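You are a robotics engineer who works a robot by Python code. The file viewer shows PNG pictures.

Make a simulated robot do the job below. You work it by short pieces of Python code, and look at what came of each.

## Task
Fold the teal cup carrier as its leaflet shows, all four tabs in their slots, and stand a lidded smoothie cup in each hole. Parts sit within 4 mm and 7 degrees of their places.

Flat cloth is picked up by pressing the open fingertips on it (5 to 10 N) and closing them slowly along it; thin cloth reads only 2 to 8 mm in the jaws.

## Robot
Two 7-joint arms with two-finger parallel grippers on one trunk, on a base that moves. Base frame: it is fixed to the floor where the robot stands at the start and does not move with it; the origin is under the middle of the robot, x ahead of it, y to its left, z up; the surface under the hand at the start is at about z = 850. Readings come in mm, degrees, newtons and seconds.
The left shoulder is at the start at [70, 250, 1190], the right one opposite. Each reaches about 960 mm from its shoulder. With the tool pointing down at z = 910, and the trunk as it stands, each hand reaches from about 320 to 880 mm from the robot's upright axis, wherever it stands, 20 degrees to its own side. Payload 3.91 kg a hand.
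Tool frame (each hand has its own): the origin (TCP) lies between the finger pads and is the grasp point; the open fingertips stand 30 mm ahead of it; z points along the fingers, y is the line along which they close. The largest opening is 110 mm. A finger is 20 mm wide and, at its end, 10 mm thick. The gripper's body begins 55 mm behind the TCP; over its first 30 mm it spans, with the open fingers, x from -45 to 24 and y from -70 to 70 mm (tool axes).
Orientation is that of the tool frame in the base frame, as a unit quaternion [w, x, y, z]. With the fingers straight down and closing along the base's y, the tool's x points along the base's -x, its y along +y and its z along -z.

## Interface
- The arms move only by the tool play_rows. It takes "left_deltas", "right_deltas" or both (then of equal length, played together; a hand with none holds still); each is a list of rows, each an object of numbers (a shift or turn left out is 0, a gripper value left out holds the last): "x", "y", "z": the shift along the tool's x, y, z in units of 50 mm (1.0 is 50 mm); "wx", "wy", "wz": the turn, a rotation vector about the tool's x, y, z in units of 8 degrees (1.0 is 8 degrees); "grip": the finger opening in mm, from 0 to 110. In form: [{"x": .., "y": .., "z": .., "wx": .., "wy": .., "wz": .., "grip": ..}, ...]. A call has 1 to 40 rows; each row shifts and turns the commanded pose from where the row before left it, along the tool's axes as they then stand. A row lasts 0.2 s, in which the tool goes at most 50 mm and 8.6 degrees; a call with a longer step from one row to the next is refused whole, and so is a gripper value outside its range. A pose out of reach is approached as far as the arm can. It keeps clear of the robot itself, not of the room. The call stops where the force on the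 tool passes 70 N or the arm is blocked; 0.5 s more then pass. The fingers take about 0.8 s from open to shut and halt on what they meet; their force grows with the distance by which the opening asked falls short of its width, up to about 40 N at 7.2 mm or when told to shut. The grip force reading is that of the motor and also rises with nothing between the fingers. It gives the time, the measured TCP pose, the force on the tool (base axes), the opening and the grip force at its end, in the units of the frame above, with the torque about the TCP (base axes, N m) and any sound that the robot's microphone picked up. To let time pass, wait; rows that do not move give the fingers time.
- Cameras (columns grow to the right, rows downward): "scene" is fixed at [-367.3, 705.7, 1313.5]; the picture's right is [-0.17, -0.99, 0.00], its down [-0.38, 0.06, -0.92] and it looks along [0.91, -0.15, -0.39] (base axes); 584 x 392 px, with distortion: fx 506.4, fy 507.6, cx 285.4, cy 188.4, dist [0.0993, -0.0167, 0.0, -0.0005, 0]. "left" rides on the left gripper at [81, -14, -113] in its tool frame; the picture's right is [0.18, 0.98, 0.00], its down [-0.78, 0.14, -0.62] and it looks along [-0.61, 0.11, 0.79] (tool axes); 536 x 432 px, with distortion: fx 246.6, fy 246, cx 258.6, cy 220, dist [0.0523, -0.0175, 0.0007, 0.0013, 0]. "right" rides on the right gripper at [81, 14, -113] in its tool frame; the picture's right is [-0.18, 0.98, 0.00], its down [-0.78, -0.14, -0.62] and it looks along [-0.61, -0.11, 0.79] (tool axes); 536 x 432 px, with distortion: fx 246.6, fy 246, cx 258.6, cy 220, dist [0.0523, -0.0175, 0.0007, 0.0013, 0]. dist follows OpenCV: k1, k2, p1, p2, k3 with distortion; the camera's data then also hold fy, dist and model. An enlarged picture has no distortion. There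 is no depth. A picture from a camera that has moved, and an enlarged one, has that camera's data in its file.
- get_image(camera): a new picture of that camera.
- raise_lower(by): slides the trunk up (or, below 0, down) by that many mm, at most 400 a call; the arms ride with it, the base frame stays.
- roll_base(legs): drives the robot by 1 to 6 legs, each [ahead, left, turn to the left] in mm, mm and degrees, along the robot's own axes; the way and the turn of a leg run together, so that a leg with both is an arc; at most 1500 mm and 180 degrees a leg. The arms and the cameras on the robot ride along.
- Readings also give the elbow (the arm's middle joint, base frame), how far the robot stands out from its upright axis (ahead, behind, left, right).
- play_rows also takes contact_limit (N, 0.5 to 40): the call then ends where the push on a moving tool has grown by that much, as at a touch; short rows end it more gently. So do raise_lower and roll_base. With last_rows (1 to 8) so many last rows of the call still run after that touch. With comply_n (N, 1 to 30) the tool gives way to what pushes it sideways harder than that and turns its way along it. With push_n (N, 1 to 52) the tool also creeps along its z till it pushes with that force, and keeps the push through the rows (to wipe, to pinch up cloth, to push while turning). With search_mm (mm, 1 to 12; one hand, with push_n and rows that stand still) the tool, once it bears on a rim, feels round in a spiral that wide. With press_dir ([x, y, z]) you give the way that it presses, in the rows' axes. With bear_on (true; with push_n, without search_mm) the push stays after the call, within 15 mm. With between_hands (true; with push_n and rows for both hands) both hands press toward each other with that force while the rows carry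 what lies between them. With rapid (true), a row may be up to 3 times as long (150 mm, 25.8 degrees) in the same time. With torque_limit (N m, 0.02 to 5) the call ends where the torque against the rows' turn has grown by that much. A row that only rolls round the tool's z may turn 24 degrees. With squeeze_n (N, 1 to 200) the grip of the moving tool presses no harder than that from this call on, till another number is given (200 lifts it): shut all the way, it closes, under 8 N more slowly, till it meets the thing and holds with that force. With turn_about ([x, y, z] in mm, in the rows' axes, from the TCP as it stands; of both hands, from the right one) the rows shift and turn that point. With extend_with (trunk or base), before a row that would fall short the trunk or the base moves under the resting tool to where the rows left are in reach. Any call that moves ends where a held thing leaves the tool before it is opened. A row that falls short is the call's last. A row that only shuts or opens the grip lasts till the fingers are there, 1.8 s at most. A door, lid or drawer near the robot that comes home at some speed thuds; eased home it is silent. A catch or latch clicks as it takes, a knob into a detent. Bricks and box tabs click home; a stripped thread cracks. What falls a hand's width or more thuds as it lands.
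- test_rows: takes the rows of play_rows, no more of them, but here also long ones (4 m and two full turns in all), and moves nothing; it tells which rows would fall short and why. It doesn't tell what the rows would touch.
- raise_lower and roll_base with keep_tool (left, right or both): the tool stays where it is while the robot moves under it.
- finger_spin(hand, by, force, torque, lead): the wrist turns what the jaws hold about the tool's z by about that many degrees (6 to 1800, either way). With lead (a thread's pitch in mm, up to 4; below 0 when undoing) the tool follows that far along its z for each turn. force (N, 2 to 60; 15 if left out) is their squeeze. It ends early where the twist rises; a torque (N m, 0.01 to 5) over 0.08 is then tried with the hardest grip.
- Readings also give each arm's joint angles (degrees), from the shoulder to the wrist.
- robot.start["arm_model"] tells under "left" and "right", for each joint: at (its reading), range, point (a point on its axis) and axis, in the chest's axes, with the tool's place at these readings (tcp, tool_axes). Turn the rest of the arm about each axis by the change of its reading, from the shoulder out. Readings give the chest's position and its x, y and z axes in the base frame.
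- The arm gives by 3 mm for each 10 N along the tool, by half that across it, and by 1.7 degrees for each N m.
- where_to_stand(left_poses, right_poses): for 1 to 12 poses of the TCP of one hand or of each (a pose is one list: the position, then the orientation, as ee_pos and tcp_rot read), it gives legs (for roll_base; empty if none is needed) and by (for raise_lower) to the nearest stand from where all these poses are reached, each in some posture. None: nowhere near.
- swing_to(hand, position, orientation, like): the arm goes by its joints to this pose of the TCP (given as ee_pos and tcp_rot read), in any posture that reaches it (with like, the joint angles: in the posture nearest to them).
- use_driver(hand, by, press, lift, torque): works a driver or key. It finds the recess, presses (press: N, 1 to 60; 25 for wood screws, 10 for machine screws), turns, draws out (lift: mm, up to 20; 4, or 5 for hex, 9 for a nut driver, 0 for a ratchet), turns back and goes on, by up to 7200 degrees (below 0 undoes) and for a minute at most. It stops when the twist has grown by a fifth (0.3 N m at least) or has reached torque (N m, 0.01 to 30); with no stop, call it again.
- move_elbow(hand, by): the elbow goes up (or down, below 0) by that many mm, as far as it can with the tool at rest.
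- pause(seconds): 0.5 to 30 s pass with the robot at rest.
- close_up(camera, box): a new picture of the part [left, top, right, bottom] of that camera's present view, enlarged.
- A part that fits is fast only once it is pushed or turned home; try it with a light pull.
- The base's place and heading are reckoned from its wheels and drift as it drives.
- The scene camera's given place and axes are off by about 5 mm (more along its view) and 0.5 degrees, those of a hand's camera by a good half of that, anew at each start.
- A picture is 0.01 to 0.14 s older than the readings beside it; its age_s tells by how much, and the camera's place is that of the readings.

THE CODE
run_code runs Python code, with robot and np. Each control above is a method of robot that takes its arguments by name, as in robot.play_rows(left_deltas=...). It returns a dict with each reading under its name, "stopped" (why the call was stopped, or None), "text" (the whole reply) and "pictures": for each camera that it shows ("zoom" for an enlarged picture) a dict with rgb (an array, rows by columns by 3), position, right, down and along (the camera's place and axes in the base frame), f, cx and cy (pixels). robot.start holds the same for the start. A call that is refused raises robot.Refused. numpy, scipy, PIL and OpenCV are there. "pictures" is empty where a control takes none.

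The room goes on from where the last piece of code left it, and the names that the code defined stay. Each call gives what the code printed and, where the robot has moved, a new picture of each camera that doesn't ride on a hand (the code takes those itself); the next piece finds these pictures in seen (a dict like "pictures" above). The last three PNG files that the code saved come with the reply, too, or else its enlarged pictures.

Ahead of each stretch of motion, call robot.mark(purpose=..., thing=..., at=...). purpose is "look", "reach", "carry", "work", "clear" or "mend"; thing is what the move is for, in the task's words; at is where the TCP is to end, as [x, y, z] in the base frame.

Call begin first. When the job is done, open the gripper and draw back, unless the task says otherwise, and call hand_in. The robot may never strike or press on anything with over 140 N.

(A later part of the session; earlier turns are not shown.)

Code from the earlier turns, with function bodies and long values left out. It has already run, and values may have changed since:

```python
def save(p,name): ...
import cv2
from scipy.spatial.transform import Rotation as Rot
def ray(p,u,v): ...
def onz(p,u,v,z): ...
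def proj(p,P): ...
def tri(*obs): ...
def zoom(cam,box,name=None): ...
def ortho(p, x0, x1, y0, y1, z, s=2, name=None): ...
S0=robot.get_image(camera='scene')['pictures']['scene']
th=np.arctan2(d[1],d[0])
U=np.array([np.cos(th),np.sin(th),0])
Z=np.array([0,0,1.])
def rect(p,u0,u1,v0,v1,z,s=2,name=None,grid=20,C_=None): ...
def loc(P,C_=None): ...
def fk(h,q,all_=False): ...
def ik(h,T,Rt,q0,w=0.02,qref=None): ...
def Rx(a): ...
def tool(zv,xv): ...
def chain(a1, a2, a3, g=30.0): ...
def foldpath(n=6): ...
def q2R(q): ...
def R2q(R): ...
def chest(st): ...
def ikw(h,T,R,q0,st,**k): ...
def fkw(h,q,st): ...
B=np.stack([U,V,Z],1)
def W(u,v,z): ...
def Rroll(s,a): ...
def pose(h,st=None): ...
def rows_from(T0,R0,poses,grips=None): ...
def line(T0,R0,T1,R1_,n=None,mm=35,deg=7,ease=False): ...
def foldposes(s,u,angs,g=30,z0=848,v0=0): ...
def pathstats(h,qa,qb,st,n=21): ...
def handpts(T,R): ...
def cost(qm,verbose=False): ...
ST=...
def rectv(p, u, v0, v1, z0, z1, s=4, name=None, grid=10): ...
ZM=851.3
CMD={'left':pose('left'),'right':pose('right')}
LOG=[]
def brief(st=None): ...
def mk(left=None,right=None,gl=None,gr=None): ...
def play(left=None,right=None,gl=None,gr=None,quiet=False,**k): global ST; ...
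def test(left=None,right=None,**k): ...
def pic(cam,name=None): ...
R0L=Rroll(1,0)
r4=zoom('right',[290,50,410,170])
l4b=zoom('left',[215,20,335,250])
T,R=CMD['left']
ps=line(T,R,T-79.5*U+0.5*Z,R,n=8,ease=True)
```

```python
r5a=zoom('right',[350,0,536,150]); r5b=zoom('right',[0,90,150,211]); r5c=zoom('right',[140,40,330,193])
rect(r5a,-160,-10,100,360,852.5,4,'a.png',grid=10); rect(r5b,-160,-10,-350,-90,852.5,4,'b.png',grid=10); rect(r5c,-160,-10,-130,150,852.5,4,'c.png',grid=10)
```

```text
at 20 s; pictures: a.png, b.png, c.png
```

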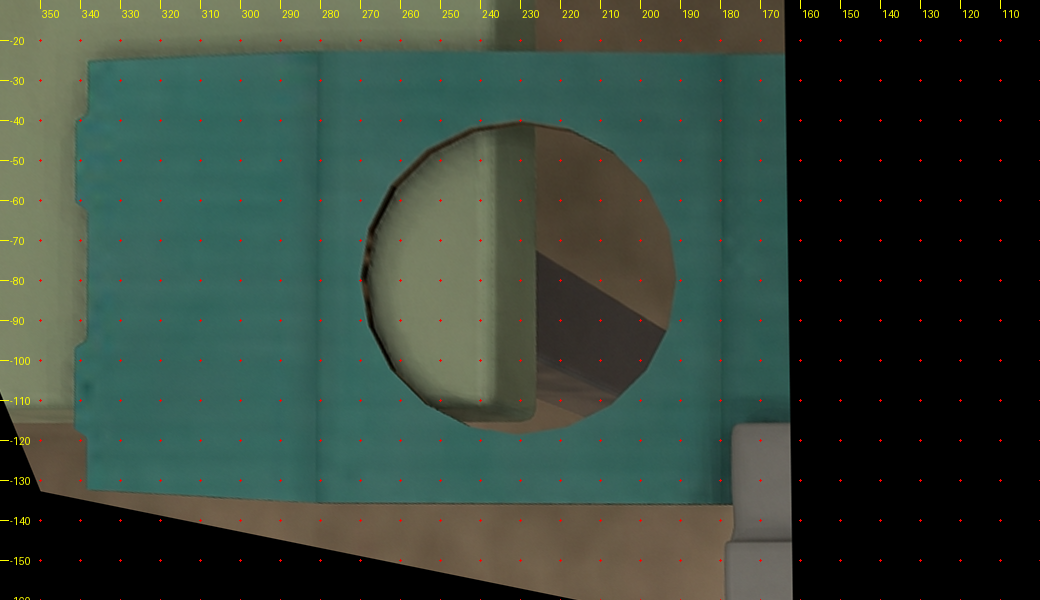

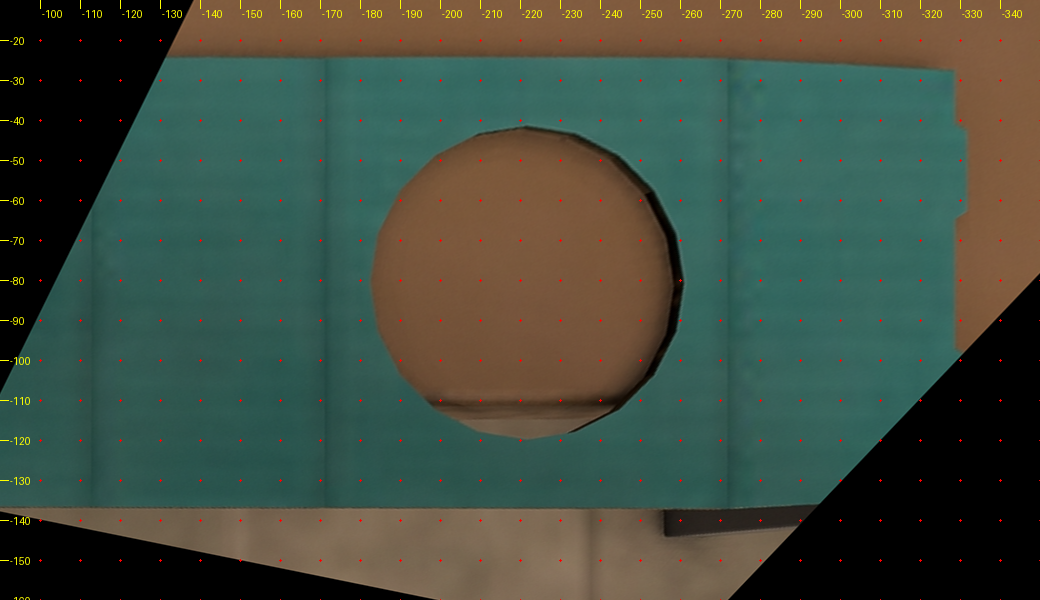

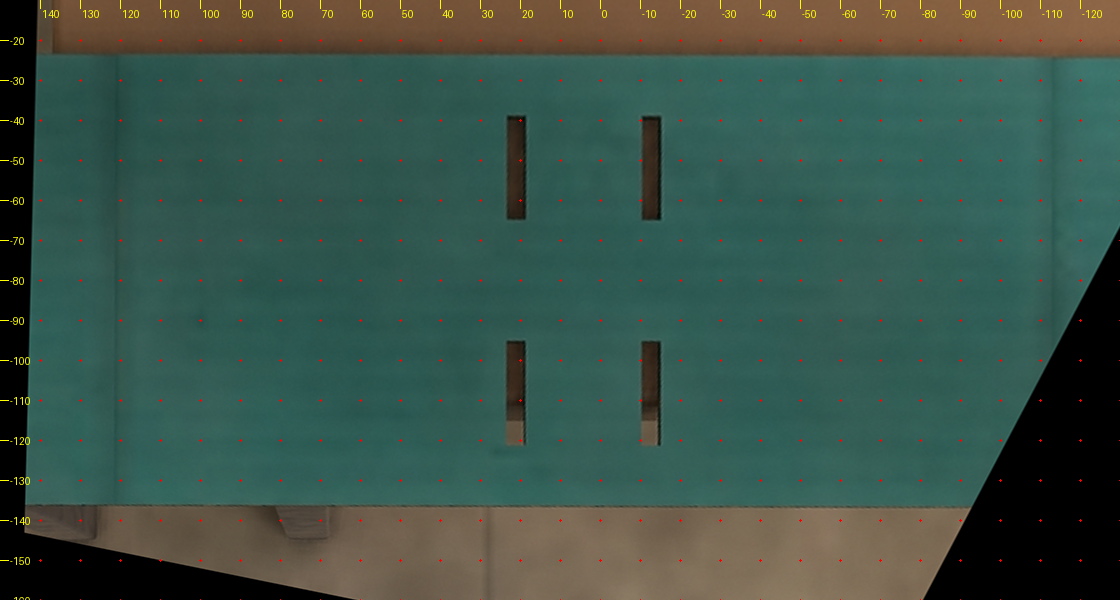

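```python
Cn=W(-80,4.2,851); th=th-np.radians(0.16)
U=np.array([np.cos(th),np.sin(th),0]); V=np.array([-np.sin(th),np.cos(th),0]); B=np.stack([U,V,Z],1); C=Cn
ZM=851.0
HB,L1_,L2_,L3_=117.0,58.3,100.6,57.0
def chain(a1,a2,a3,g=30.):
    A=np.radians([a1,a1+a2,a1+a2+a3]); L=np.array([L1_,L2_,g])
    return HB+L@np.cos(A), L@np.sin(A)
def foldposes(s,u,angs,g=30,z0=None,v0=0):
    z0=ZM if z0 is None else z0
    out=[]
    for a in angs:
        v,z=chain(*a,g=g); out.append((W(u,v0+s*v,z0+z),Rroll(s,sum(a))))
    return out
CMD['right']=pose('right'); T,R=CMD['right']; print(loc(T))
fp=foldposes(-1,-65,foldpath(4))
end=(W(-120,-306,ZM),Rroll(-1,0))
print('direct'); test(right=line(T,R,*end,n=4)+fp)
print('pitch first'); test(right=line(T,R,W(-100,-130,1000),Rroll(-1,90),n=3)+line(W(-100,-130,1000),Rroll(-1,90),*end,n=3)+fp)
qr0=np.array(ST['right_joint angles'])
for P in [(-140,-300,1000),(-140,-150,1000),(-140,-300,930)]:
  for roll in (45,90):
    for j3 in (-45,-75):
        q,e=ikw('right',W(*P),Rroll(-1,roll),np.array([15,45,j3,120,-60,-60,180-roll]),ST,w=np.array([.001,.001,.05,.001,.001,.001,.001]))
        dev,sink,ln,tr=pathstats('right',qr0,q,ST)
        print(P,roll,q,round(e),round(dev),round(sink),round(ln))
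```

```text
[ -10.8   47.5 1086.6]
direct
right hand would fall short: row 9, 10, 11, 12, 13, 14, 15, 16, 17 (row 9: joint 5, 7 at its end (1 is at the shoulder); short by 11.0 mm and 19.0 degrees; another posture of the arm reaches the last pose; with extend_with the robot looks for a place from which the rows are in reach)
pitch first
right hand would fall short: row 3, 4, 5, 6, 7, 8, 9, 10, 11, 12, 13, 14, 15, 16, 17, 18, 19 (row 3: joint 3, 5 at its end (1 is at the shoulder); short by 29.0 mm and 12.0 degrees; another posture of the arm reaches the last pose; with extend_with the robot looks for a place from which the rows are in reach)
(-140, -300, 1000) 45 [  7.6  69.7 -45.  141.  -44.4 -61.5 140.9] 3 74 0 470
(-140, -300, 1000) 45 [ 33.9  74.5 -74.4 141.  -45.2 -68.5 148.7] 3 74 0 460
(-140, -300, 1000) 90 [  7.6  69.7 -45.  141.  -44.4 -61.5  95.9] 3 74 0 470
(-140, -300, 1000) 90 [ 33.9  74.5 -74.4 141.  -45.2 -68.5 103.7] 3 74 0 460
(-140, -150, 1000) 45 [  5.5  30.8 -45.  139.9 -46.7 -64.8 104. ] 0 163 0 568
(-140, -150, 1000) 45 [ 33.8  44.1 -75.  140.  -44.7 -84.8 123.9] 0 140 0 510
(-140, -150, 1000) 90 [  5.5  30.8 -45.  140.  -46.7 -64.8  59. ] 0 163 0 568
(-140, -150, 1000) 90 [ 33.8  44.1 -75.  140.  -44.6 -84.8  78.9] 0 140 0 510
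(-140, -300, 930) 45 [  0.4  64.1 -45.  133.5 -55.3 -58.1 145.7] 0 95 0 496
(-140, -300, 930) 45 [ 26.2  70.  -75.  133.5 -54.7 -68.2 153.6] 0 97 0 489
(-140, -300, 930) 90 [  0.4  64.1 -45.  133.5 -55.3 -58.1 100.7] 0 95 0 496
(-140, -300, 930) 90 [ 26.2  70.  -75.  133.5 -54.7 -68.2 108.6] 0 97 0 489
at 20 s; pictures: scene
```

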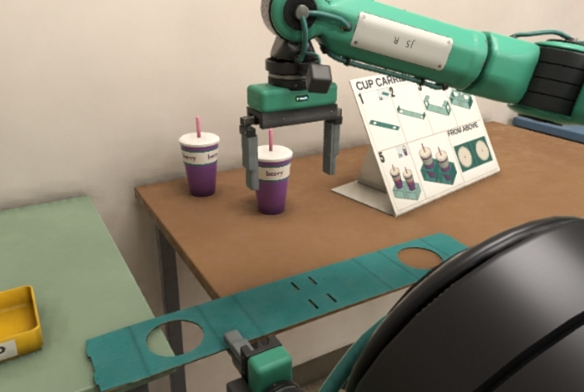

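```python
for P,roll,j3 in [((-140,-306,885),25,-35),((-140,-306,885),30,-45),((-140,-306,880),20,-25)]:
    q,e=ikw('right',W(*P),Rroll(-1,roll),np.array([5,45,j3,120,-60,-50,180-roll]),ST,w=np.array([.001,.001,.05,.001,.001,.001,.001]))
    dev,sink,ln,tr=pathstats('right',qr0,q,ST,11)
    print(P,roll,q,round(e),round(dev),round(sink),round(ln))
    if roll==30:
        qRt=q
        for t in tr:
            hp=np.array([loc(p) for p in handpts(t[0],t[1])]); print('   ',loc(t[0]),'umax',hp[:,0].max().round(),'zmin',hp[:,2].min().round(),'vmax',hp[:,1].max().round())
```

```text
(-140, -306, 885) 25 [-10.4  56.6 -35.  127.4 -62.9 -49.8 167.3] 0 106 0 529
(-140, -306, 885) 30 [ -2.9  61.2 -45.  127.4 -62.5 -55.6 166. ] 0 107 0 524
    [ -15.1   45.8 1089.5] umax 31.0 zmin 1059.0 vmax 116.0
    [ -22.4   62.6 1036.6] umax 56.0 zmin 993.0 vmax 126.0
    [ -31.4   71.9 1002.2] umax 56.0 zmin 966.0 vmax 116.0
    [-37.4  68.4 981.5] umax 38.0 zmin 952.0 vmax 97.0
    [-39.2  49.1 968.2] umax 25.0 zmin 912.0 vmax 97.0
    [-38.9  13.5 956.7] umax 29.0 zmin 888.0 vmax 55.0
    [-40.7 -37.  943.6] umax -5.0 zmin 870.0 vmax 0.0
    [-49.1 -98.9 927.9] umax 9.0 zmin 838.0 vmax -38.0
    [ -67.6 -167.6  910.9] umax -9.0 zmin 803.0 vmax -96.0
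    [ -98.  -238.3  895.5] umax -53.0 zmin 805.0 vmax -177.0
    [-140. -306.  885.] umax -110.0 zmin 812.0 vmax -219.0
(-140, -306, 880) 20 [-17.2  49.1 -25.  126.7 -63.6 -41.8 167.5] 0 109 0 541
at 20 s; pictures: none, as the robot has not moved
```

```python
for P,roll,j3 in [((-130,-300,970),35,-45),((-125,-300,985),30,-45)]:
    q,e=ikw('right',W(*P),Rroll(-1,roll),np.array([5,45,j3,120,-60,-50,180-roll]),ST,w=np.array([.001,.001,.05,.001,.001,.001,.001]))
    dev,sink,ln,tr=pathstats('right',qr0,q,ST,11)
    print(P,roll,q,round(e),round(dev),round(sink),round(ln))
    for t in tr:
        hp=np.array([loc(p) for p in handpts(t[0],t[1])]); i=hp[:,2].argmin(); print('   ',loc(t[0]),'umax',hp[:,0].max().round(),'lowest',hp[i],'vmax',hp[:,1].max().round())
qRt=q
```

```text
(-130, -300, 970) 35 [  5.7  66.7 -45.  137.2 -47.4 -59.5 151.7] 0 81 0 475
    [ -15.1   45.8 1089.5] umax 31.0 lowest [ -16.2  -19.2 1059.5] vmax 116.0
    [ -27.3   62.4 1046.5] umax 50.0 lowest [ -61.    18.1 1001.5] vmax 127.0
    [ -40.7   71.1 1024.6] umax 48.0 lowest [-100.6   61.4  986.7] vmax 119.0
    [ -49.7   66.5 1018.3] umax 26.0 lowest [ 12.6  92.6 994.7] vmax 93.0
    [ -52.8   45.8 1020. ] umax 14.0 lowest [-30.2 -30.6 960. ] vmax 89.0
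    [ -51.7    8.7 1022.6] umax 17.0 lowest [-85.5 -44.9 945.6] vmax 47.0
    [ -50.6  -42.5 1021.3] umax -10.0 lowest [-68.9 -87.2 942.7] vmax -3.0
    [ -54.5 -103.7 1013.8] umax -2.0 lowest [ -66.6 -209.6  920.8] vmax -43.0
    [ -67.6 -170.2 1000.7] umax -10.0 lowest [-134.  -219.8  886.1] vmax -99.0
    [ -92.4 -237.1  984.8] umax -46.0 lowest [-191.6 -216.9  886. ] vmax -174.0
    [-130. -300.  970.] umax -100.0 lowest [-185.  -320.5  898.9] vmax -218.0
(-125, -300, 985) 30 [  8.2  67.4 -45.  138.3 -44.2 -59.9 155.2] 0 75 0 469
    [ -15.1   45.8 1089.5] umax 31.0 lowest [ -16.2  -19.2 1059.5] vmax 116.0
    [ -27.9   62.4 1049. ] umax 50.0 lowest [ -61.8   18.3 1003.9] vmax 127.0
    [ -41.7   71.  1029.9] umax 47.0 lowest [-101.9   61.8  992.4] vmax 118.0
    [ -50.8   66.2 1026.6] umax 25.0 lowest [  11.3   92.1 1002.3] vmax 92.0
    [ -53.6   45.1 1031.2] umax 13.0 lowest [-32.4 -30.6 969.8] vmax 88.0
    [ -51.9    7.7 1036.4] umax 18.0 lowest [-87.6 -44.4 959.2] vmax 44.0
    [ -49.9  -43.7 1037.1] umax -9.0 lowest [-70.1 -85.9 957.6] vmax -2.0
    [ -52.6 -105.  1030.7] umax 1.0 lowest [ -66.  -206.3  933. ] vmax -43.0
    [ -64.4 -171.2 1017.9] umax -6.0 lowest [-132.7 -214.2  901.7] vmax -100.0
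    [ -88.2 -237.7 1001.2] umax -41.0 lowest [-188.8 -210.6  905.6] vmax -177.0
    [-125. -300.  985.] umax -95.0 lowest [-180.  -314.3  912.4] vmax -213.0
at 20 s; pictures: none, as the robot has not moved
```

```python
P=W(-130,-300,975); Rt=Rroll(-1,35)
q,e=ikw('right',P,Rt,np.array([5,60,-45,130,-50,-60,150]),ST,w=np.array([.001,.001,.05,.001,.001,.001,.001]))
robot.mark(purpose='reach',thing='right end of the teal cup carrier',at=W(-65,-306,ZM).tolist())
ST=robot.swing_to(hand='right',position=P.tolist(),orientation=R2q(Rt),like=q.tolist())
CMD['right']=pose('right'); brief()
end=(W(-110,-306,ZM),Rroll(-1,0))
test(right=line(*CMD['right'],*end,n=4)+foldposes(-1,-65,foldpath(6)))
test(left=foldposes(1,-65,foldpath(6)[:13])+[(W(-110,140,900),Rroll(1,180)),(W(-110,105,ZM),Rroll(1,180)),(W(-65,105,ZM),Rroll(1,180))])
R6=pic('right','a.png'); ST_r6=dict(ST)
```

```text
t 26.1 stopped None
  left pos [-66.6 157.  852.2] cmd [-67.9 157.6 851.8] rot err [0.  0.1 0.1] F [ 0.2 -0.1 -0.9] Tq [ 0.03  0.01 -0.01] gap 2.2 25.2 q [17.7, 38.5, -63.5, 115.1, 121.5, 65.3, 2.5]
  right pos [-129.3 -299.4  974.8] cmd [-129.3 -299.4  974.8] rot err [0. 0. 0.] F [0.8 0.2 0.4] Tq [ 0.02 -0.01  0.02] gap 110.1 0.0 q [3.9, 66.3, -42.5, 137.9, -47.0, -58.9, 150.6]
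every row is in reach
every row is in reach
at 26 s; pictures: scene, a.png
```

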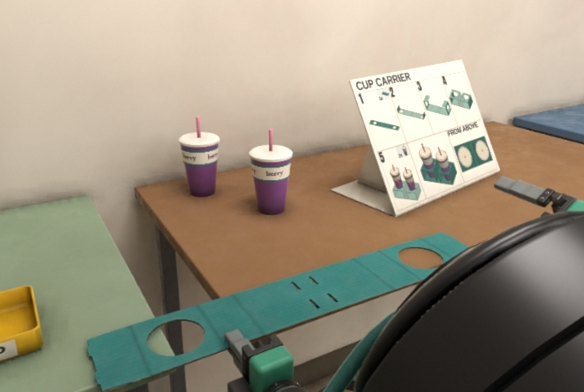

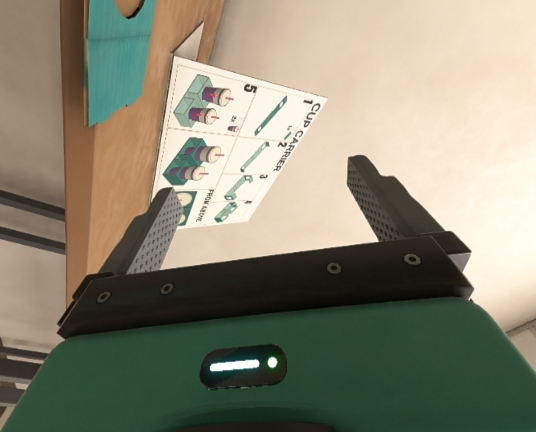

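```python
V0=-3.4
def spline(keys,n):
    # keys: list of (T,R); smooth path through them, n rows
    from scipy.interpolate import PchipInterpolator
    from scipy.spatial.transform import Slerp
    Ts=np.array([k[0] for k in keys]); Rs=Rot.from_matrix(np.array([k[1] for k in keys]))
    d=np.maximum(np.linalg.norm(np.diff(Ts,axis=0),axis=1),4*np.degrees((Rs[:-1].inv()*Rs[1:]).magnitude()))+1e-3
    s=np.r_[0,np.cumsum(d)]/d.sum()
    t=np.arange(1,n+1)/n; t=0.55*t+0.45*t*t*(3-2*t); t[-1]=1
    Lc=(Ts-Ts[0])@B
    Tt=PchipInterpolator(s,Lc)(t)@B.T+Ts[0]; Rt=Slerp(s,Rs)(np.clip(t,0,s[-1])).as_matrix()
    return list(zip(Tt,Rt))
gv=HB+L1_+L2_+30
n=12
pl=[CMD['left']]*2+spline([CMD['left'],(W(-76,215,ZM),R0L),(W(-76,270,ZM),R0L),(W(-67,V0+gv,ZM),R0L)],n-2)
pr=spline([CMD['right'],(W(-112,V0-gv,ZM+6),Rroll(-1,0)),(W(-92,V0-gv,ZM),Rroll(-1,0)),(W(-67,V0-gv,ZM),Rroll(-1,0))],n)
robot.mark(purpose='reach',thing='end panels of the teal cup carrier',at=W(-67,V0-gv,ZM).tolist())
play(left=pl,right=pr,gl=22,gr=22)
L7=pic('left'); R7=pic('right'); ST7=dict(ST)
l7=zoom('left',[190,60,350,240],'a.png'); r7=zoom('right',[170,60,330,240],'b.png'); s7=zoom('scene',[60,280,230,392],'c.png')
```

```text
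t 29.5 stopped None
  left pos [-66.4 304.5 853.7] cmd [-67.  302.5 851. ] rot err [0.2 0.2 0.1] F [-0.2 -0.   0. ] Tq [ 0.01 -0.05  0.01] gap 21.7 0.0 q [13.7, 58.3, -58.1, 116.8, 120.9, 57.4, 19.6]
  right pos [ -68.7 -311.3  850.6] cmd [ -67.  -309.3  851. ] rot err [-0.2  0.1 -0.2] F [-0.2  0.2 -0.1] Tq [0.01 0.05 0.02] gap 22.5 0.0 q [-13.7, 26.0, -9.5, 115.2, -50.5, -18.8, 162.0]
  >> left joints allow a turn about the tool's z of: [200.0, -230.0]
  >> right joints allow a turn about the tool's z of: [140.0, -360.0]
at 30 s; pictures: scene, a.png, b.png, c.png
```

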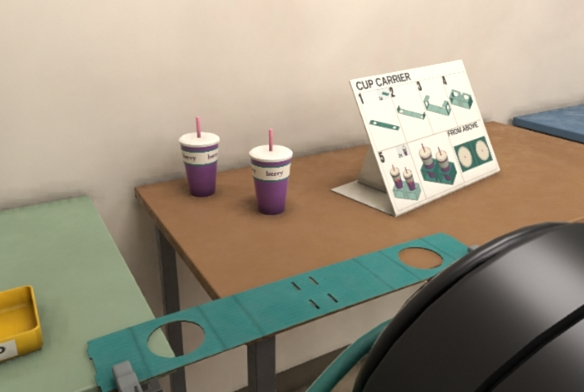

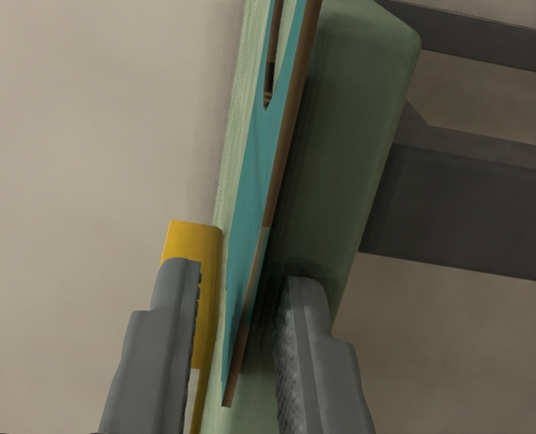

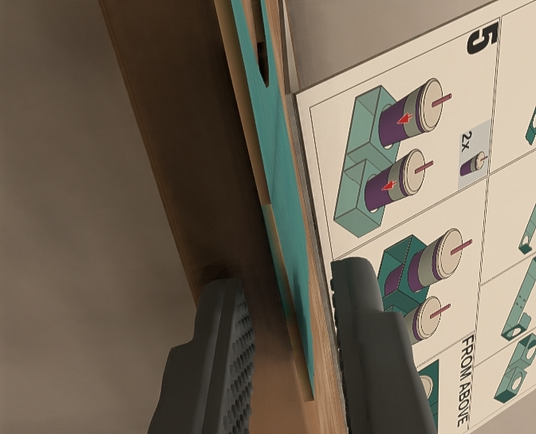

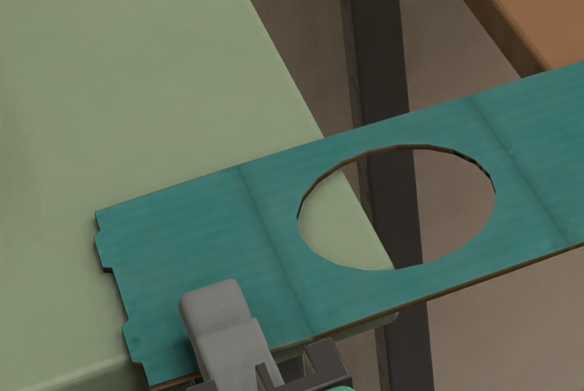

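```python
def onu(p,px,py,u):
    o,d=ray(p,px,py); o_=loc(o); d_=B.T@d; return o_+d_*(u-o_[0])/d_[0]
print('L crease3',onu(l7,267,227,-56.3),'end',onu(l7,227,406,-53.3),'TCP',loc(ST['left_ee_pos']))
print('R crease3',onu(r7,267,204,-56.3),'end',onu(r7,309,400,-53.3),'TCP',loc(ST['right_ee_pos']))
print('L tips',onu(l7,200,262,-36.4),onu(l7,288,277,-36.4)); print('R tips',onu(r7,333,262,-38.7),onu(r7,240,280,-38.7))
l7b=zoom('left',[245,0,345,110]); r7b=zoom('right',[175,0,275,110])
rectv(l7b,-56.3,190,270,835,870,10,'a.png'); rectv(r7b,-56.3,-280,-200,835,870,10,'b.png')
```

```text
L crease3 [-56.3 274.2 852.4] end [-53.3 327.6 852.4] TCP [-66.4 304.5 853.7]
R crease3 [ -56.3 -277.1  852.5] end [ -53.3 -334.3  852.7] TCP [ -68.7 -311.3  850.6]
L tips [-36.4 294.9 865.1] [-36.4 295.1 841.7]
R tips [ -38.7 -301.8  864.4] [ -38.7 -302.7  839.6]
at 30 s; pictures: a.png, b.png
```

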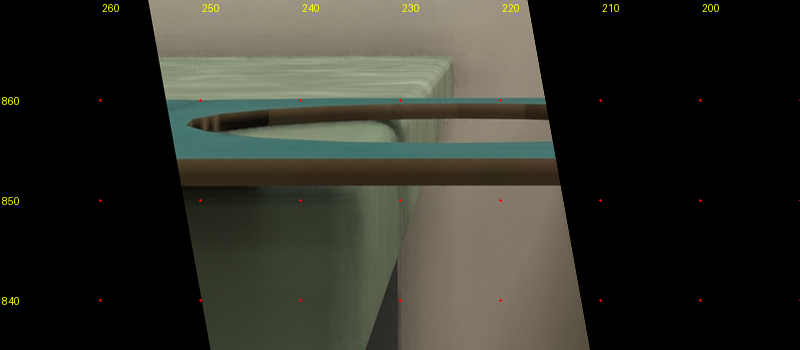

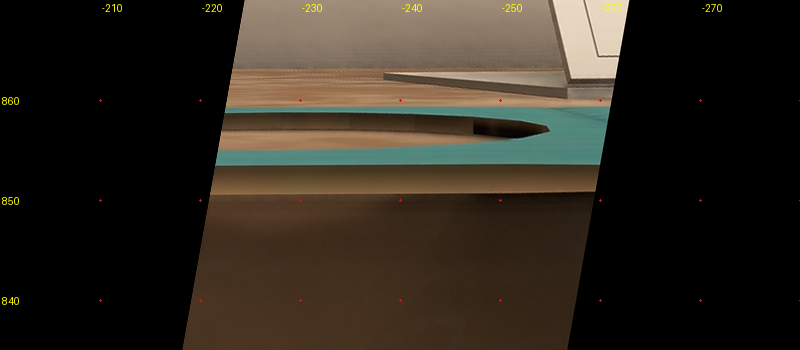

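```python
S7=pic('scene')
def patch(p,u,v,hu,hv,z=852.5,s=3):
    im=np.array(rect(p,u-hu,u+hu,v-hv,v+hv,z,s,grid=0)).astype(np.float32)
    return cv2.GaussianBlur(im[...,1]-im[...,0],(0,0),1.5),im
def match(pa,ua,va,pb,ub,vb,hu,hv):
    a,_=patch(pa,ua,va,hu,hv); b,_=patch(pb,ub,vb,hu+10,hv+10)
    r=cv2.matchTemplate(b,a,cv2.TM_CCOEFF_NORMED); y,x=np.unravel_index(r.argmax(),r.shape)
    return ub-ua-(y-30)/3, vb-va-(x-30)/3, r.max()
print(match(S0,85,0,S7,5,0,48,35)); print(match(S0,85,-228,S7,5,-228,48,48))
rect(S0,0,170,-340,360,852.5,2,'a.png',grid=20); rect(S7,-80,90,-340,360,852.5,2,'b.png',grid=20)
rect(s7,-80,90,150,360,852.5,5,'c.png',grid=10)
```

```text
(np.float64(-77.0), np.float64(1.3333333333333333), np.float32(0.9834776))
(np.float64(-77.0), np.float64(1.0), np.float32(0.9985924))
at 30 s; pictures: a.png, b.png, c.png
```

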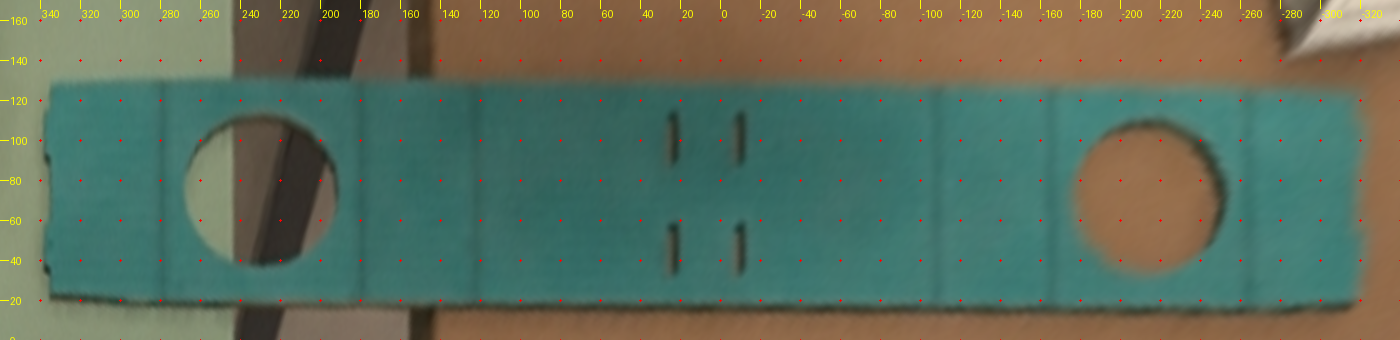

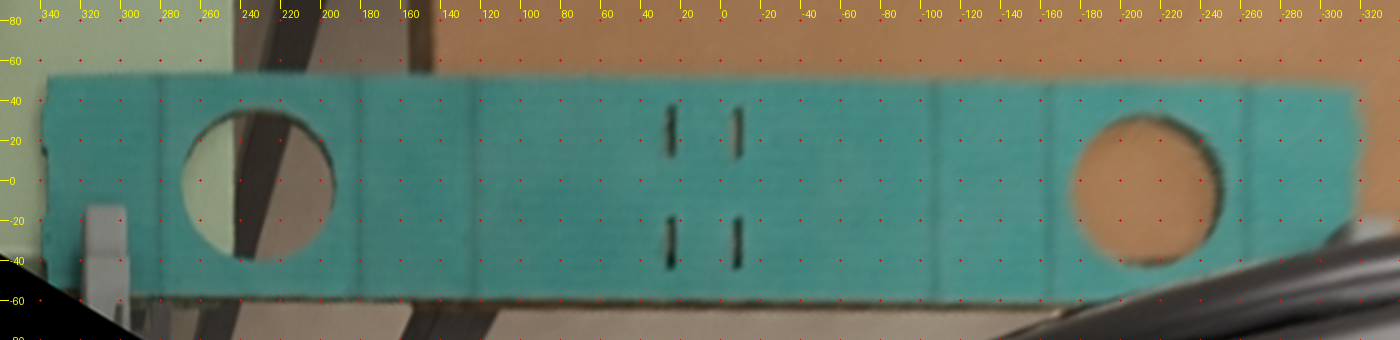

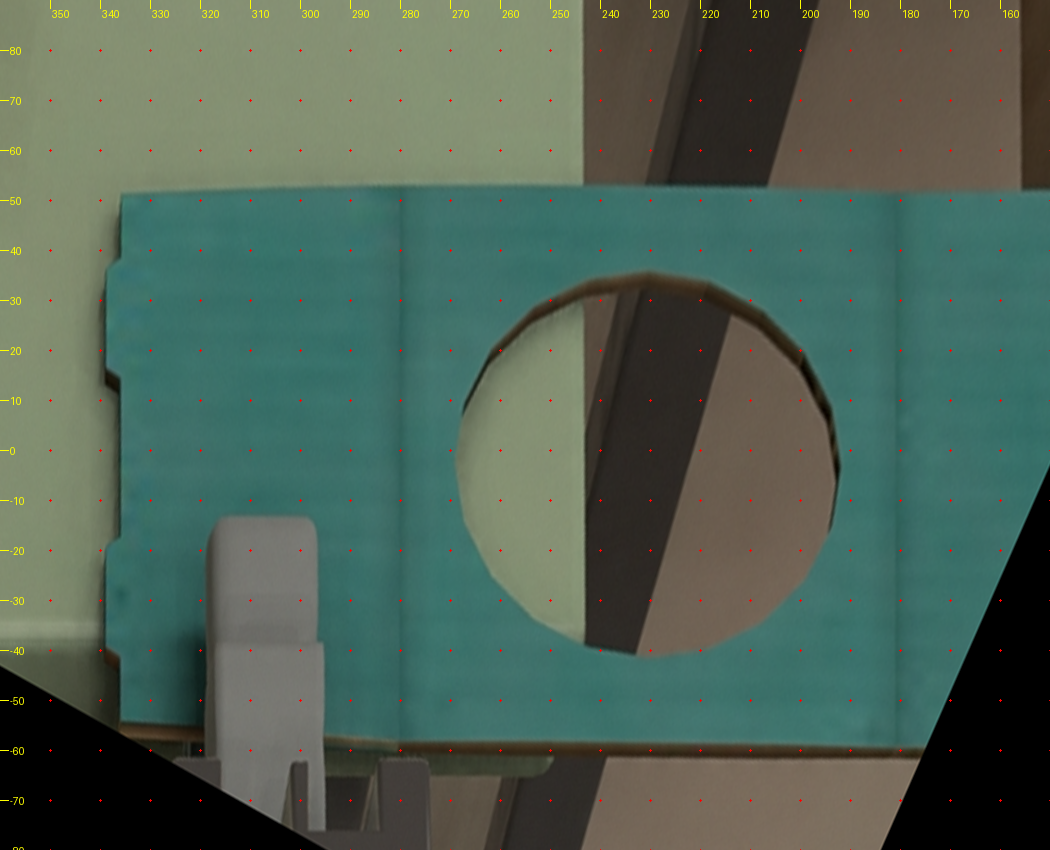

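```python
V0=-2.2; U0=1.6
robot.mark(purpose='reach',thing='end panels of the teal cup carrier',at=W(-64.5,V0+gv,ZM).tolist())
pl=[(CMD['left'][0]+1.5*U-2.0*Z,R0L)]*2; pr=[(CMD['right'][0]+3.5*U+1.0*V+0.5*Z,Rroll(-1,0))]*2
play(left=pl,right=pr,gl=[None,0],gr=[None,0],squeeze_n=40)
```

```text
t 30.2 stopped None
  left pos [-65.3 303.2 851.6] cmd [-65.5 302.5 849. ] rot err [ 0.1  0.1 -0. ] F [ 1.  -1.   1.6] Tq [-0.02 -0.05  0.09] gap 1.6 39.7 q [13.8, 58.0, -58.1, 116.5, 120.8, 57.3, 19.6]
  right pos [ -64.2 -309.8  851.7] cmd [ -63.5 -308.3  851.5] rot err [-0.1  0.1 -0.1] F [1.  0.1 1.1] Tq [ 0.03 -0.03 -0.01] gap 2.0 39.9 q [-13.2, 25.6, -9.4, 114.9, -49.4, -18.6, 160.7]
  >> left joints allow a turn about the tool's z of: [200.0, -230.0]
  >> right joints allow a turn about the tool's z of: [140.0, -360.0]
at 30 s; pictures: scene
```

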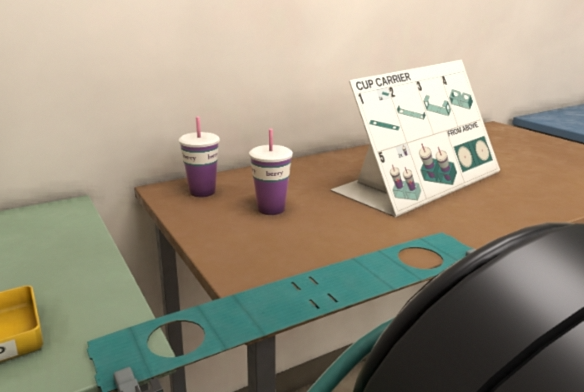

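```python
def sync():
    for h in CMD: CMD[h]=pose(h)
G={'left':29.5,'right':31.7}; UU={'left':-65.3,'right':-64.2}; SG={'left':1,'right':-1}
def fp(h,angs,dz=0.3): return foldposes(SG[h],UU[h],angs,g=G[h],z0=ZM+dz,v0=V0)
sync()
angs=[(0,0,a) for a in np.linspace(0,45,8)[1:]]
robot.mark(purpose='work',thing='end panels of the teal cup carrier',at=fp('left',[(0,0,100)])[0][0].tolist())
play(left=fp('left',angs),right=fp('right',angs))
s8=zoom('scene',[60,200,480,392],'a.png')
```

```text
t 32.0 stopped None
  left pos [-66.1 294.7 872.8] cmd [-65.3 294.6 872.2] rot err [-0.5 -0.4  0.2] F [-0.7  1.8  4.7] Tq [-0.2  -0.46  0.28] gap 1.4 39.5 q [19.6, 59.6, -63.8, 119.1, 123.6, 60.7, -25.8]
  right pos [ -63.9 -300.5  876.1] cmd [ -64.2 -300.5  873.7] rot err [ 0.7 -0.1 -0.2] F [ 0.4 -2.6  6.4] Tq [0.2  0.1  0.22] gap 2.0 39.9 q [-9.4, 35.3, -18.3, 118.2, -52.3, -29.6, 126.3]
  >> left joints allow a turn about the tool's z of: [150.0, -280.0]
  >> right joints allow a turn about the tool's z of: [180.0, -330.0]
at 32 s; pictures: scene, a.png
```

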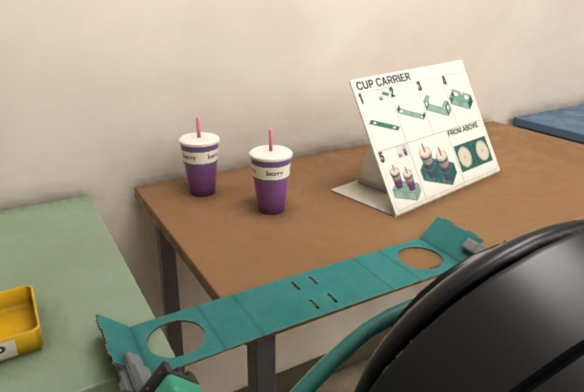

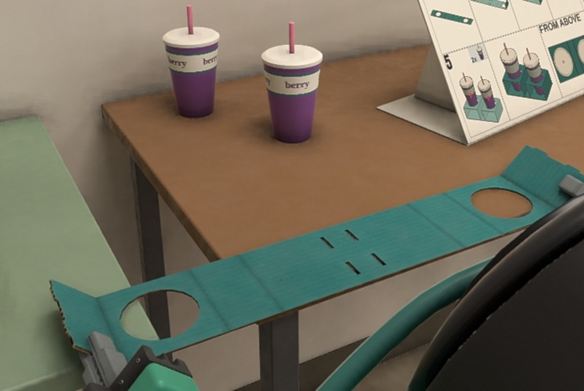

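```python
l8=zoom('left',[190,60,350,240],'a.png'); r8=zoom('right',[170,60,330,240],'b.png'); ST8=dict(ST)
s8=zoom('scene',[400,200,490,260],'c.png')
```

```text
at 32 s; pictures: a.png, b.png, c.png
```

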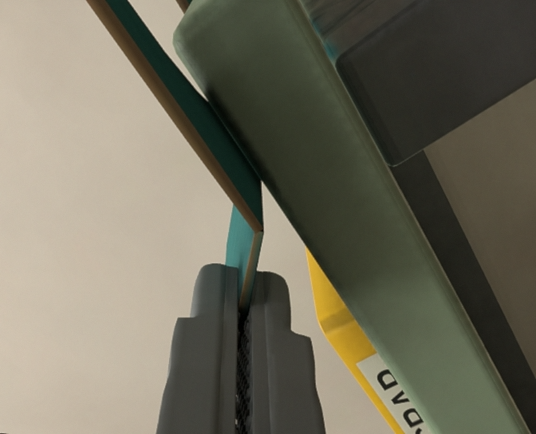

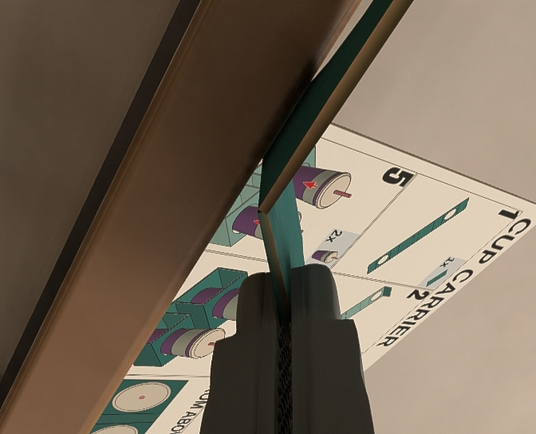

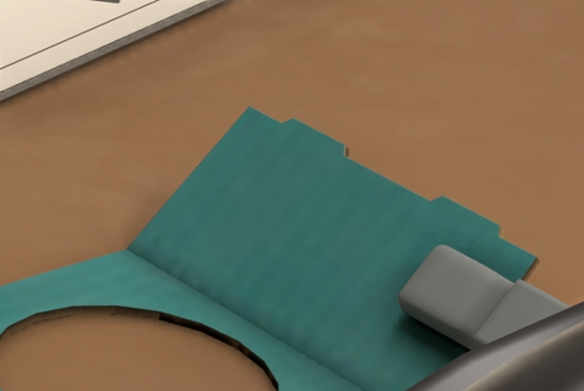

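```python
def intool(h,p,px,py,z,st=None):
    T,R=pose(h,st); o,d=ray(p,px,py); o=R.T@(o-T); d=R.T@d; return o+d*(z-o[2])/d[2]
print('L crease',intool('left',l8,259,230,10.6),'tips',intool('left',l8,238,267,30),intool('left',l8,256,271,30))
print('R crease',intool('right',r8,263,210,9.5),'tips',intool('right',r8,269,272,30),intool('right',r8,291,268,30))
print('before: L',intool('left',l7,267,227,11.7,ST7),'R',intool('right',r7,267,204,14,ST7))
print(onu(l8,259,230,-54.7),onu(r8,263,210,-54.7), onu(l8,100,8,-54.7),onu(r8,395,15,-54.7))
```

```text
L crease [29.6  0.4 10.6] tips [10.5 -0.8 30. ] [10.3  4.  30. ]
R crease [33.7 -1.5  9.5] tips [ 8.8 -5.8 30. ] [ 8.9  0.1 30. ]
before: L [29.6  1.4 11.7] R [33.6  1.9 14. ]
[-54.7 274.1 852. ] [ -54.7 -277.3  851.4] [-54.7 224.6 852.5] [ -54.7 -234.3  851.6]
at 32 s; pictures: none, as the robot has not moved
```

```python
HB,L1_,L2_,L3_=116.4,58.0,100.1,56.7
G={'left':29.7,'right':34.7}; V0=-1.1; ZM=851.4
sync()
angs=[(0,0,a) for a in np.linspace(45,104,9)[1:]]
play(left=fp('left',angs,0.6),right=fp('right',angs,0.6))
l9=zoom('left',[190,60,350,240],'a.png'); r9=zoom('right',[170,60,330,240],'b.png')
```

```text
t 34.0 stopped None
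  left pos [-63.3 264.7 880.2] cmd [-65.3 266.2 880.8] rot err [ 0.4 -0.  -0.2] F [-1.8  1.5  4.1] Tq [-0.05 -0.44 -0.14] gap 1.4 39.8 q [28.7, 57.9, -73.8, 120.5, 126.8, 66.1, -87.6]
  right pos [ -64.9 -266.8  885.8] cmd [ -64.2 -267.2  885.7] rot err [-0.6  0.  -0.2] F [-0.7 -0.8  5. ] Tq [ 0.06  0.25 -0.34] gap 2.0 39.7 q [1.9, 45.4, -37.2, 120.1, -53.9, -45.5, 75.3]
  >> left joints allow a turn about the tool's z of: [90.0, -340.0]
  >> right joints allow a turn about the tool's z of: [220.0, -270.0]
at 34 s; pictures: scene, a.png, b.png
```

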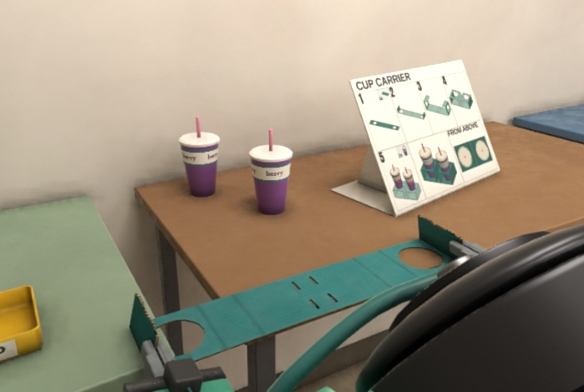

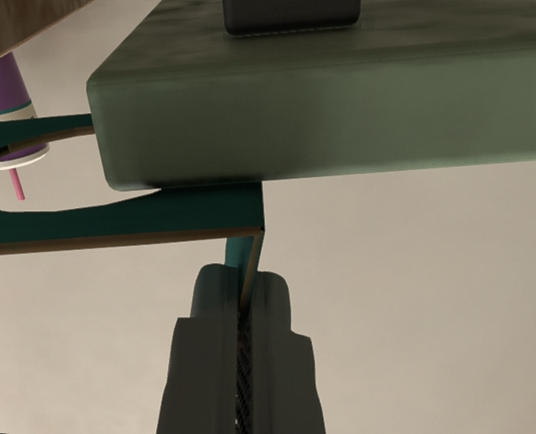

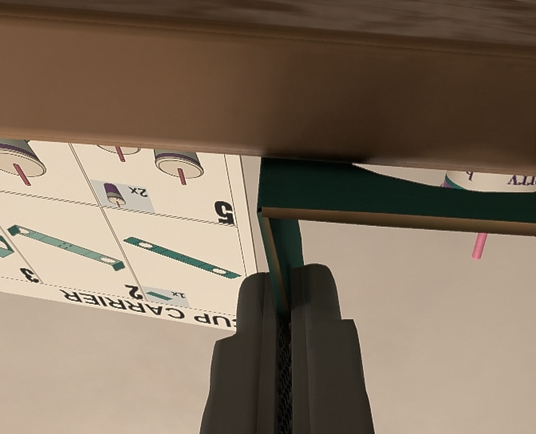

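```python
sync()
def s3(t): return (0,96*t,104-14*t)
angs=[s3(t) for t in np.linspace(0,0.5,9)[1:]]
robot.mark(purpose='work',thing='holed panels of the teal cup carrier',at=fp('left',[s3(1)])[0][0].tolist())
play(left=fp('left',angs,0.3),right=fp('right',angs,0.3))
s10=zoom('scene',[100,170,460,392],'a.png')
```

```text
t 36.1 stopped None
  left pos [-65.8 217.2 942.5] cmd [-65.3 216.  943.1] rot err [ 0.3 -0.   0.3] F [-0.5  3.9  3.5] Tq [ 0.07 -0.18 -0.04] gap 1.8 39.9 q [39.7, 54.4, -80.1, 128.0, 136.0, 75.0, -138.1]
  right pos [ -63.4 -216.2  943.3] cmd [ -64.2 -214.1  946. ] rot err [-0.3  0.  -0.2] F [-0.8 -3.9  2.8] Tq [-0.07 -0.04 -0.16] gap 1.6 39.7 q [16.3, 46.2, -50.7, 126.9, -44.9, -59.4, 27.2]
  >> left joints allow a turn about the tool's z of: [40.0, -360.0]
  >> right joints allow a turn about the tool's z of: [230.0, -250.0]
at 36 s; pictures: scene, a.png
```

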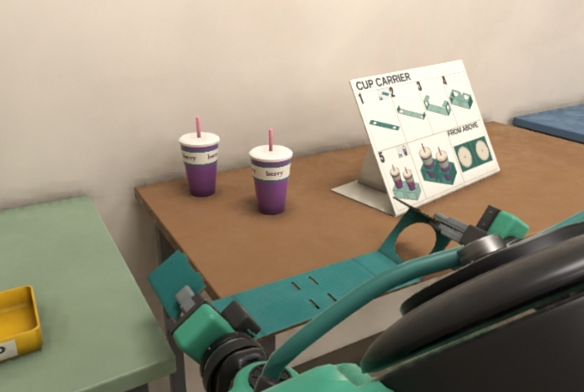

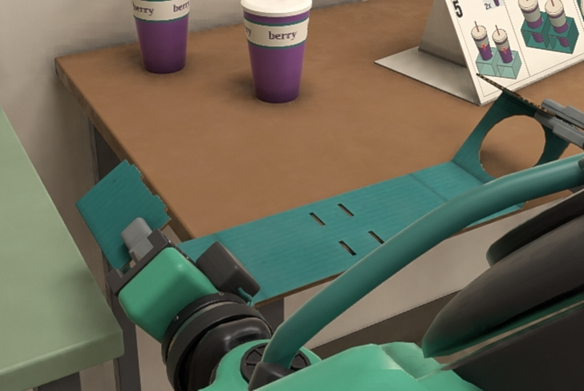

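```python
sync()
def s3(t): return (0,96*t,104-16*t)
angs=[s3(t) for t in np.linspace(0.5,1,9)[1:]]
pl,pr=fp('left',angs,1.2),fp('right',angs,0.5)
r=robot.test_rows(**mk(pl,pr))['text']; print(r)
if 'every row' in r:
    play(left=pl,right=pr)
L11=pic('left','a.png'); R11=pic('right','b.png'); ST11=dict(ST)
```

```text
every row is in reach
t 38.2 stopped None
  left pos [-65.1 132.1 949.4] cmd [-65.3 133.2 950.1] rot err [-0.2  0.2 -0.4] F [-1.6  1.1  0.4] Tq [-0.03 -0.11 -0.11] gap 1.8 40.0 q [61.1, 40.5, -102.7, 126.0, 143.4, 92.3, -173.0]
  right pos [ -65.9 -127.7  949.4] cmd [ -64.2 -130.4  949. ] rot err [ 0.5  0.1 -0.6] F [ 3.1 -0.5  0.9] Tq [ 0.04 -0.09 -0.58] gap 1.6 39.9 q [27.4, 36.1, -64.7, 125.2, -46.0, -72.4, -14.9]
  >> left joints allow a turn about the tool's z of: [30.0, -360.0]
  >> right joints allow a turn about the tool's z of: [220.0, -220.0]
at 38 s; pictures: scene, a.png, b.png
```

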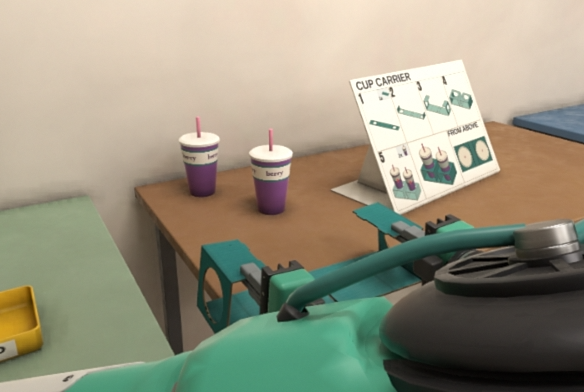

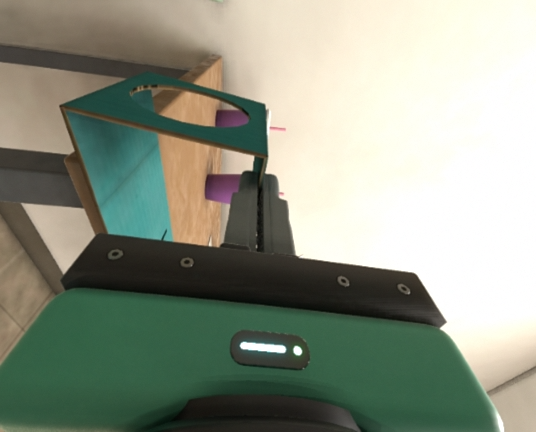

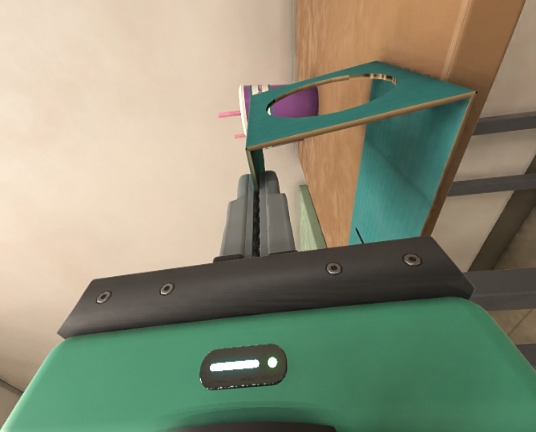

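```python
def Rz(a): return Rot.from_euler('z',a,degrees=True).as_matrix()
def holdpose(s,vt,back=0,yaw=25,ut=-38.5):
    R=Rz(-s*yaw)@Rroll(s,180); tip=W(ut,vt,ZM-0.2)
    return tip-(30+back)*R[:,2],R
sync()
T,R=CMD['left']
hp=holdpose(1,V0+96)
keys=[(T,R),(T-33*U+4*V,Rz(-4)@Rroll(1,180)),(holdpose(1,V0+96,42)[0]+22*Z,Rz(-22)@Rroll(1,180)),holdpose(1,V0+96,30),hp]
pl=[(T,R)]*2+spline(keys,13)
gl=[56,None,None,None,None,None,22]+[None]*8
test(left=pl)
for p in pl: print(loc(p[0]),loc(p[0]+30*p[1][:,2]))
```

```text
every row is in reach
[-65.1 132.1 949.4] [-35.1 131.9 949.3]
[-65.1 132.1 949.4] [-35.1 131.9 949.3]
[-75.8 133.7 949.4] [-45.8 133.  949.3]
[-88.5 135.2 949.4] [-58.5 133.9 949.3]
[-97.5 136.1 949.4] [-67.6 134.1 949.4]
[-99.7 135.7 946.1] [-69.9 132.2 946.1]
[-101.4  134.2  934.3] [-71.8 128.9 934.3]
[-102.6  131.8  916.2] [-73.5 124.7 916.2]
[-103.4  129.   895.9] [-74.8 120.  895.9]
[-103.7  126.1  877.6] [-75.7 115.4 877.6]
[-101.2  123.5  861.9] [-73.7 111.7 861.9]
[-93.5 120.5 851.3] [-66.3 107.9 851.3]
[-84.8 116.5 851.2] [-57.6 103.8 851.2]
[-74.8 111.8 851.2] [-47.6  99.2 851.2]
[-65.7 107.6 851.2] [-38.5  94.9 851.2]
at 38 s; pictures: scene
```

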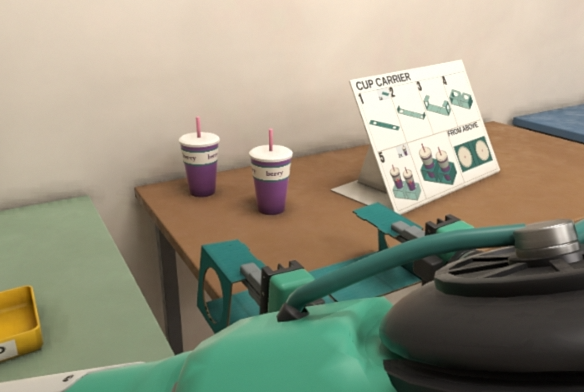

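```python
robot.mark(purpose='reach',thing='base of the teal cup carrier',at=hp[0].tolist())
play(left=pl[:12],gl=gl[:12])
L12=pic('left','a.png'); R12=pic('right','b.png'); ST12=dict(ST)
```

```text
t 42.1 stopped None
  left pos [-92.8 122.  851. ] cmd [-93.5 120.5 851.3] rot err [-0.1  0.4  0.3] F [-0.7  0.6  0.4] Tq [-0.02  0.02 -0.05] gap 21.5 0.1 q [58.1, 46.3, -113.6, 118.0, 122.2, 66.8, -151.5]
  right pos [ -65.  -128.3  949.9] cmd [ -65.9 -127.7  949.4] rot err [0.1 0.1 1. ] F [-0.3 -0.3  0.9] Tq [ 0.03 -0.09  0.03] gap 1.6 39.7 q [27.5, 36.7, -64.8, 125.4, -45.6, -71.3, -14.4]
  >> left joints allow a turn about the tool's z of: [30.0, -360.0]
at 42 s; pictures: scene, a.png, b.png
```

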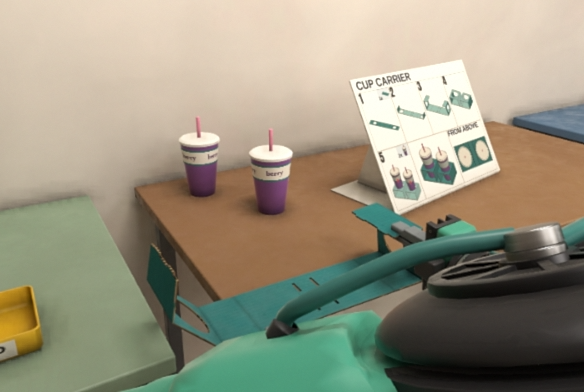

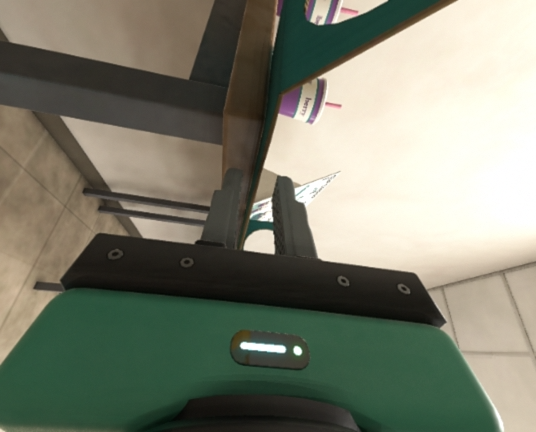

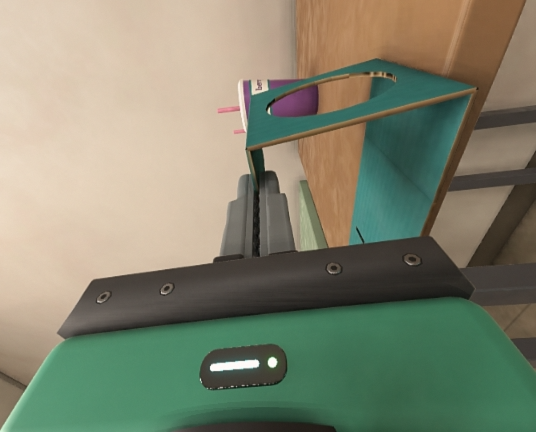

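```python
s12=zoom('scene',[130,225,290,360],'a.png'); l12=zoom('left',[200,0,460,240],'b.png'); s12b=zoom('scene',[270,255,360,315],'c.png')
```

```text
at 42 s; pictures: a.png, b.png, c.png
```

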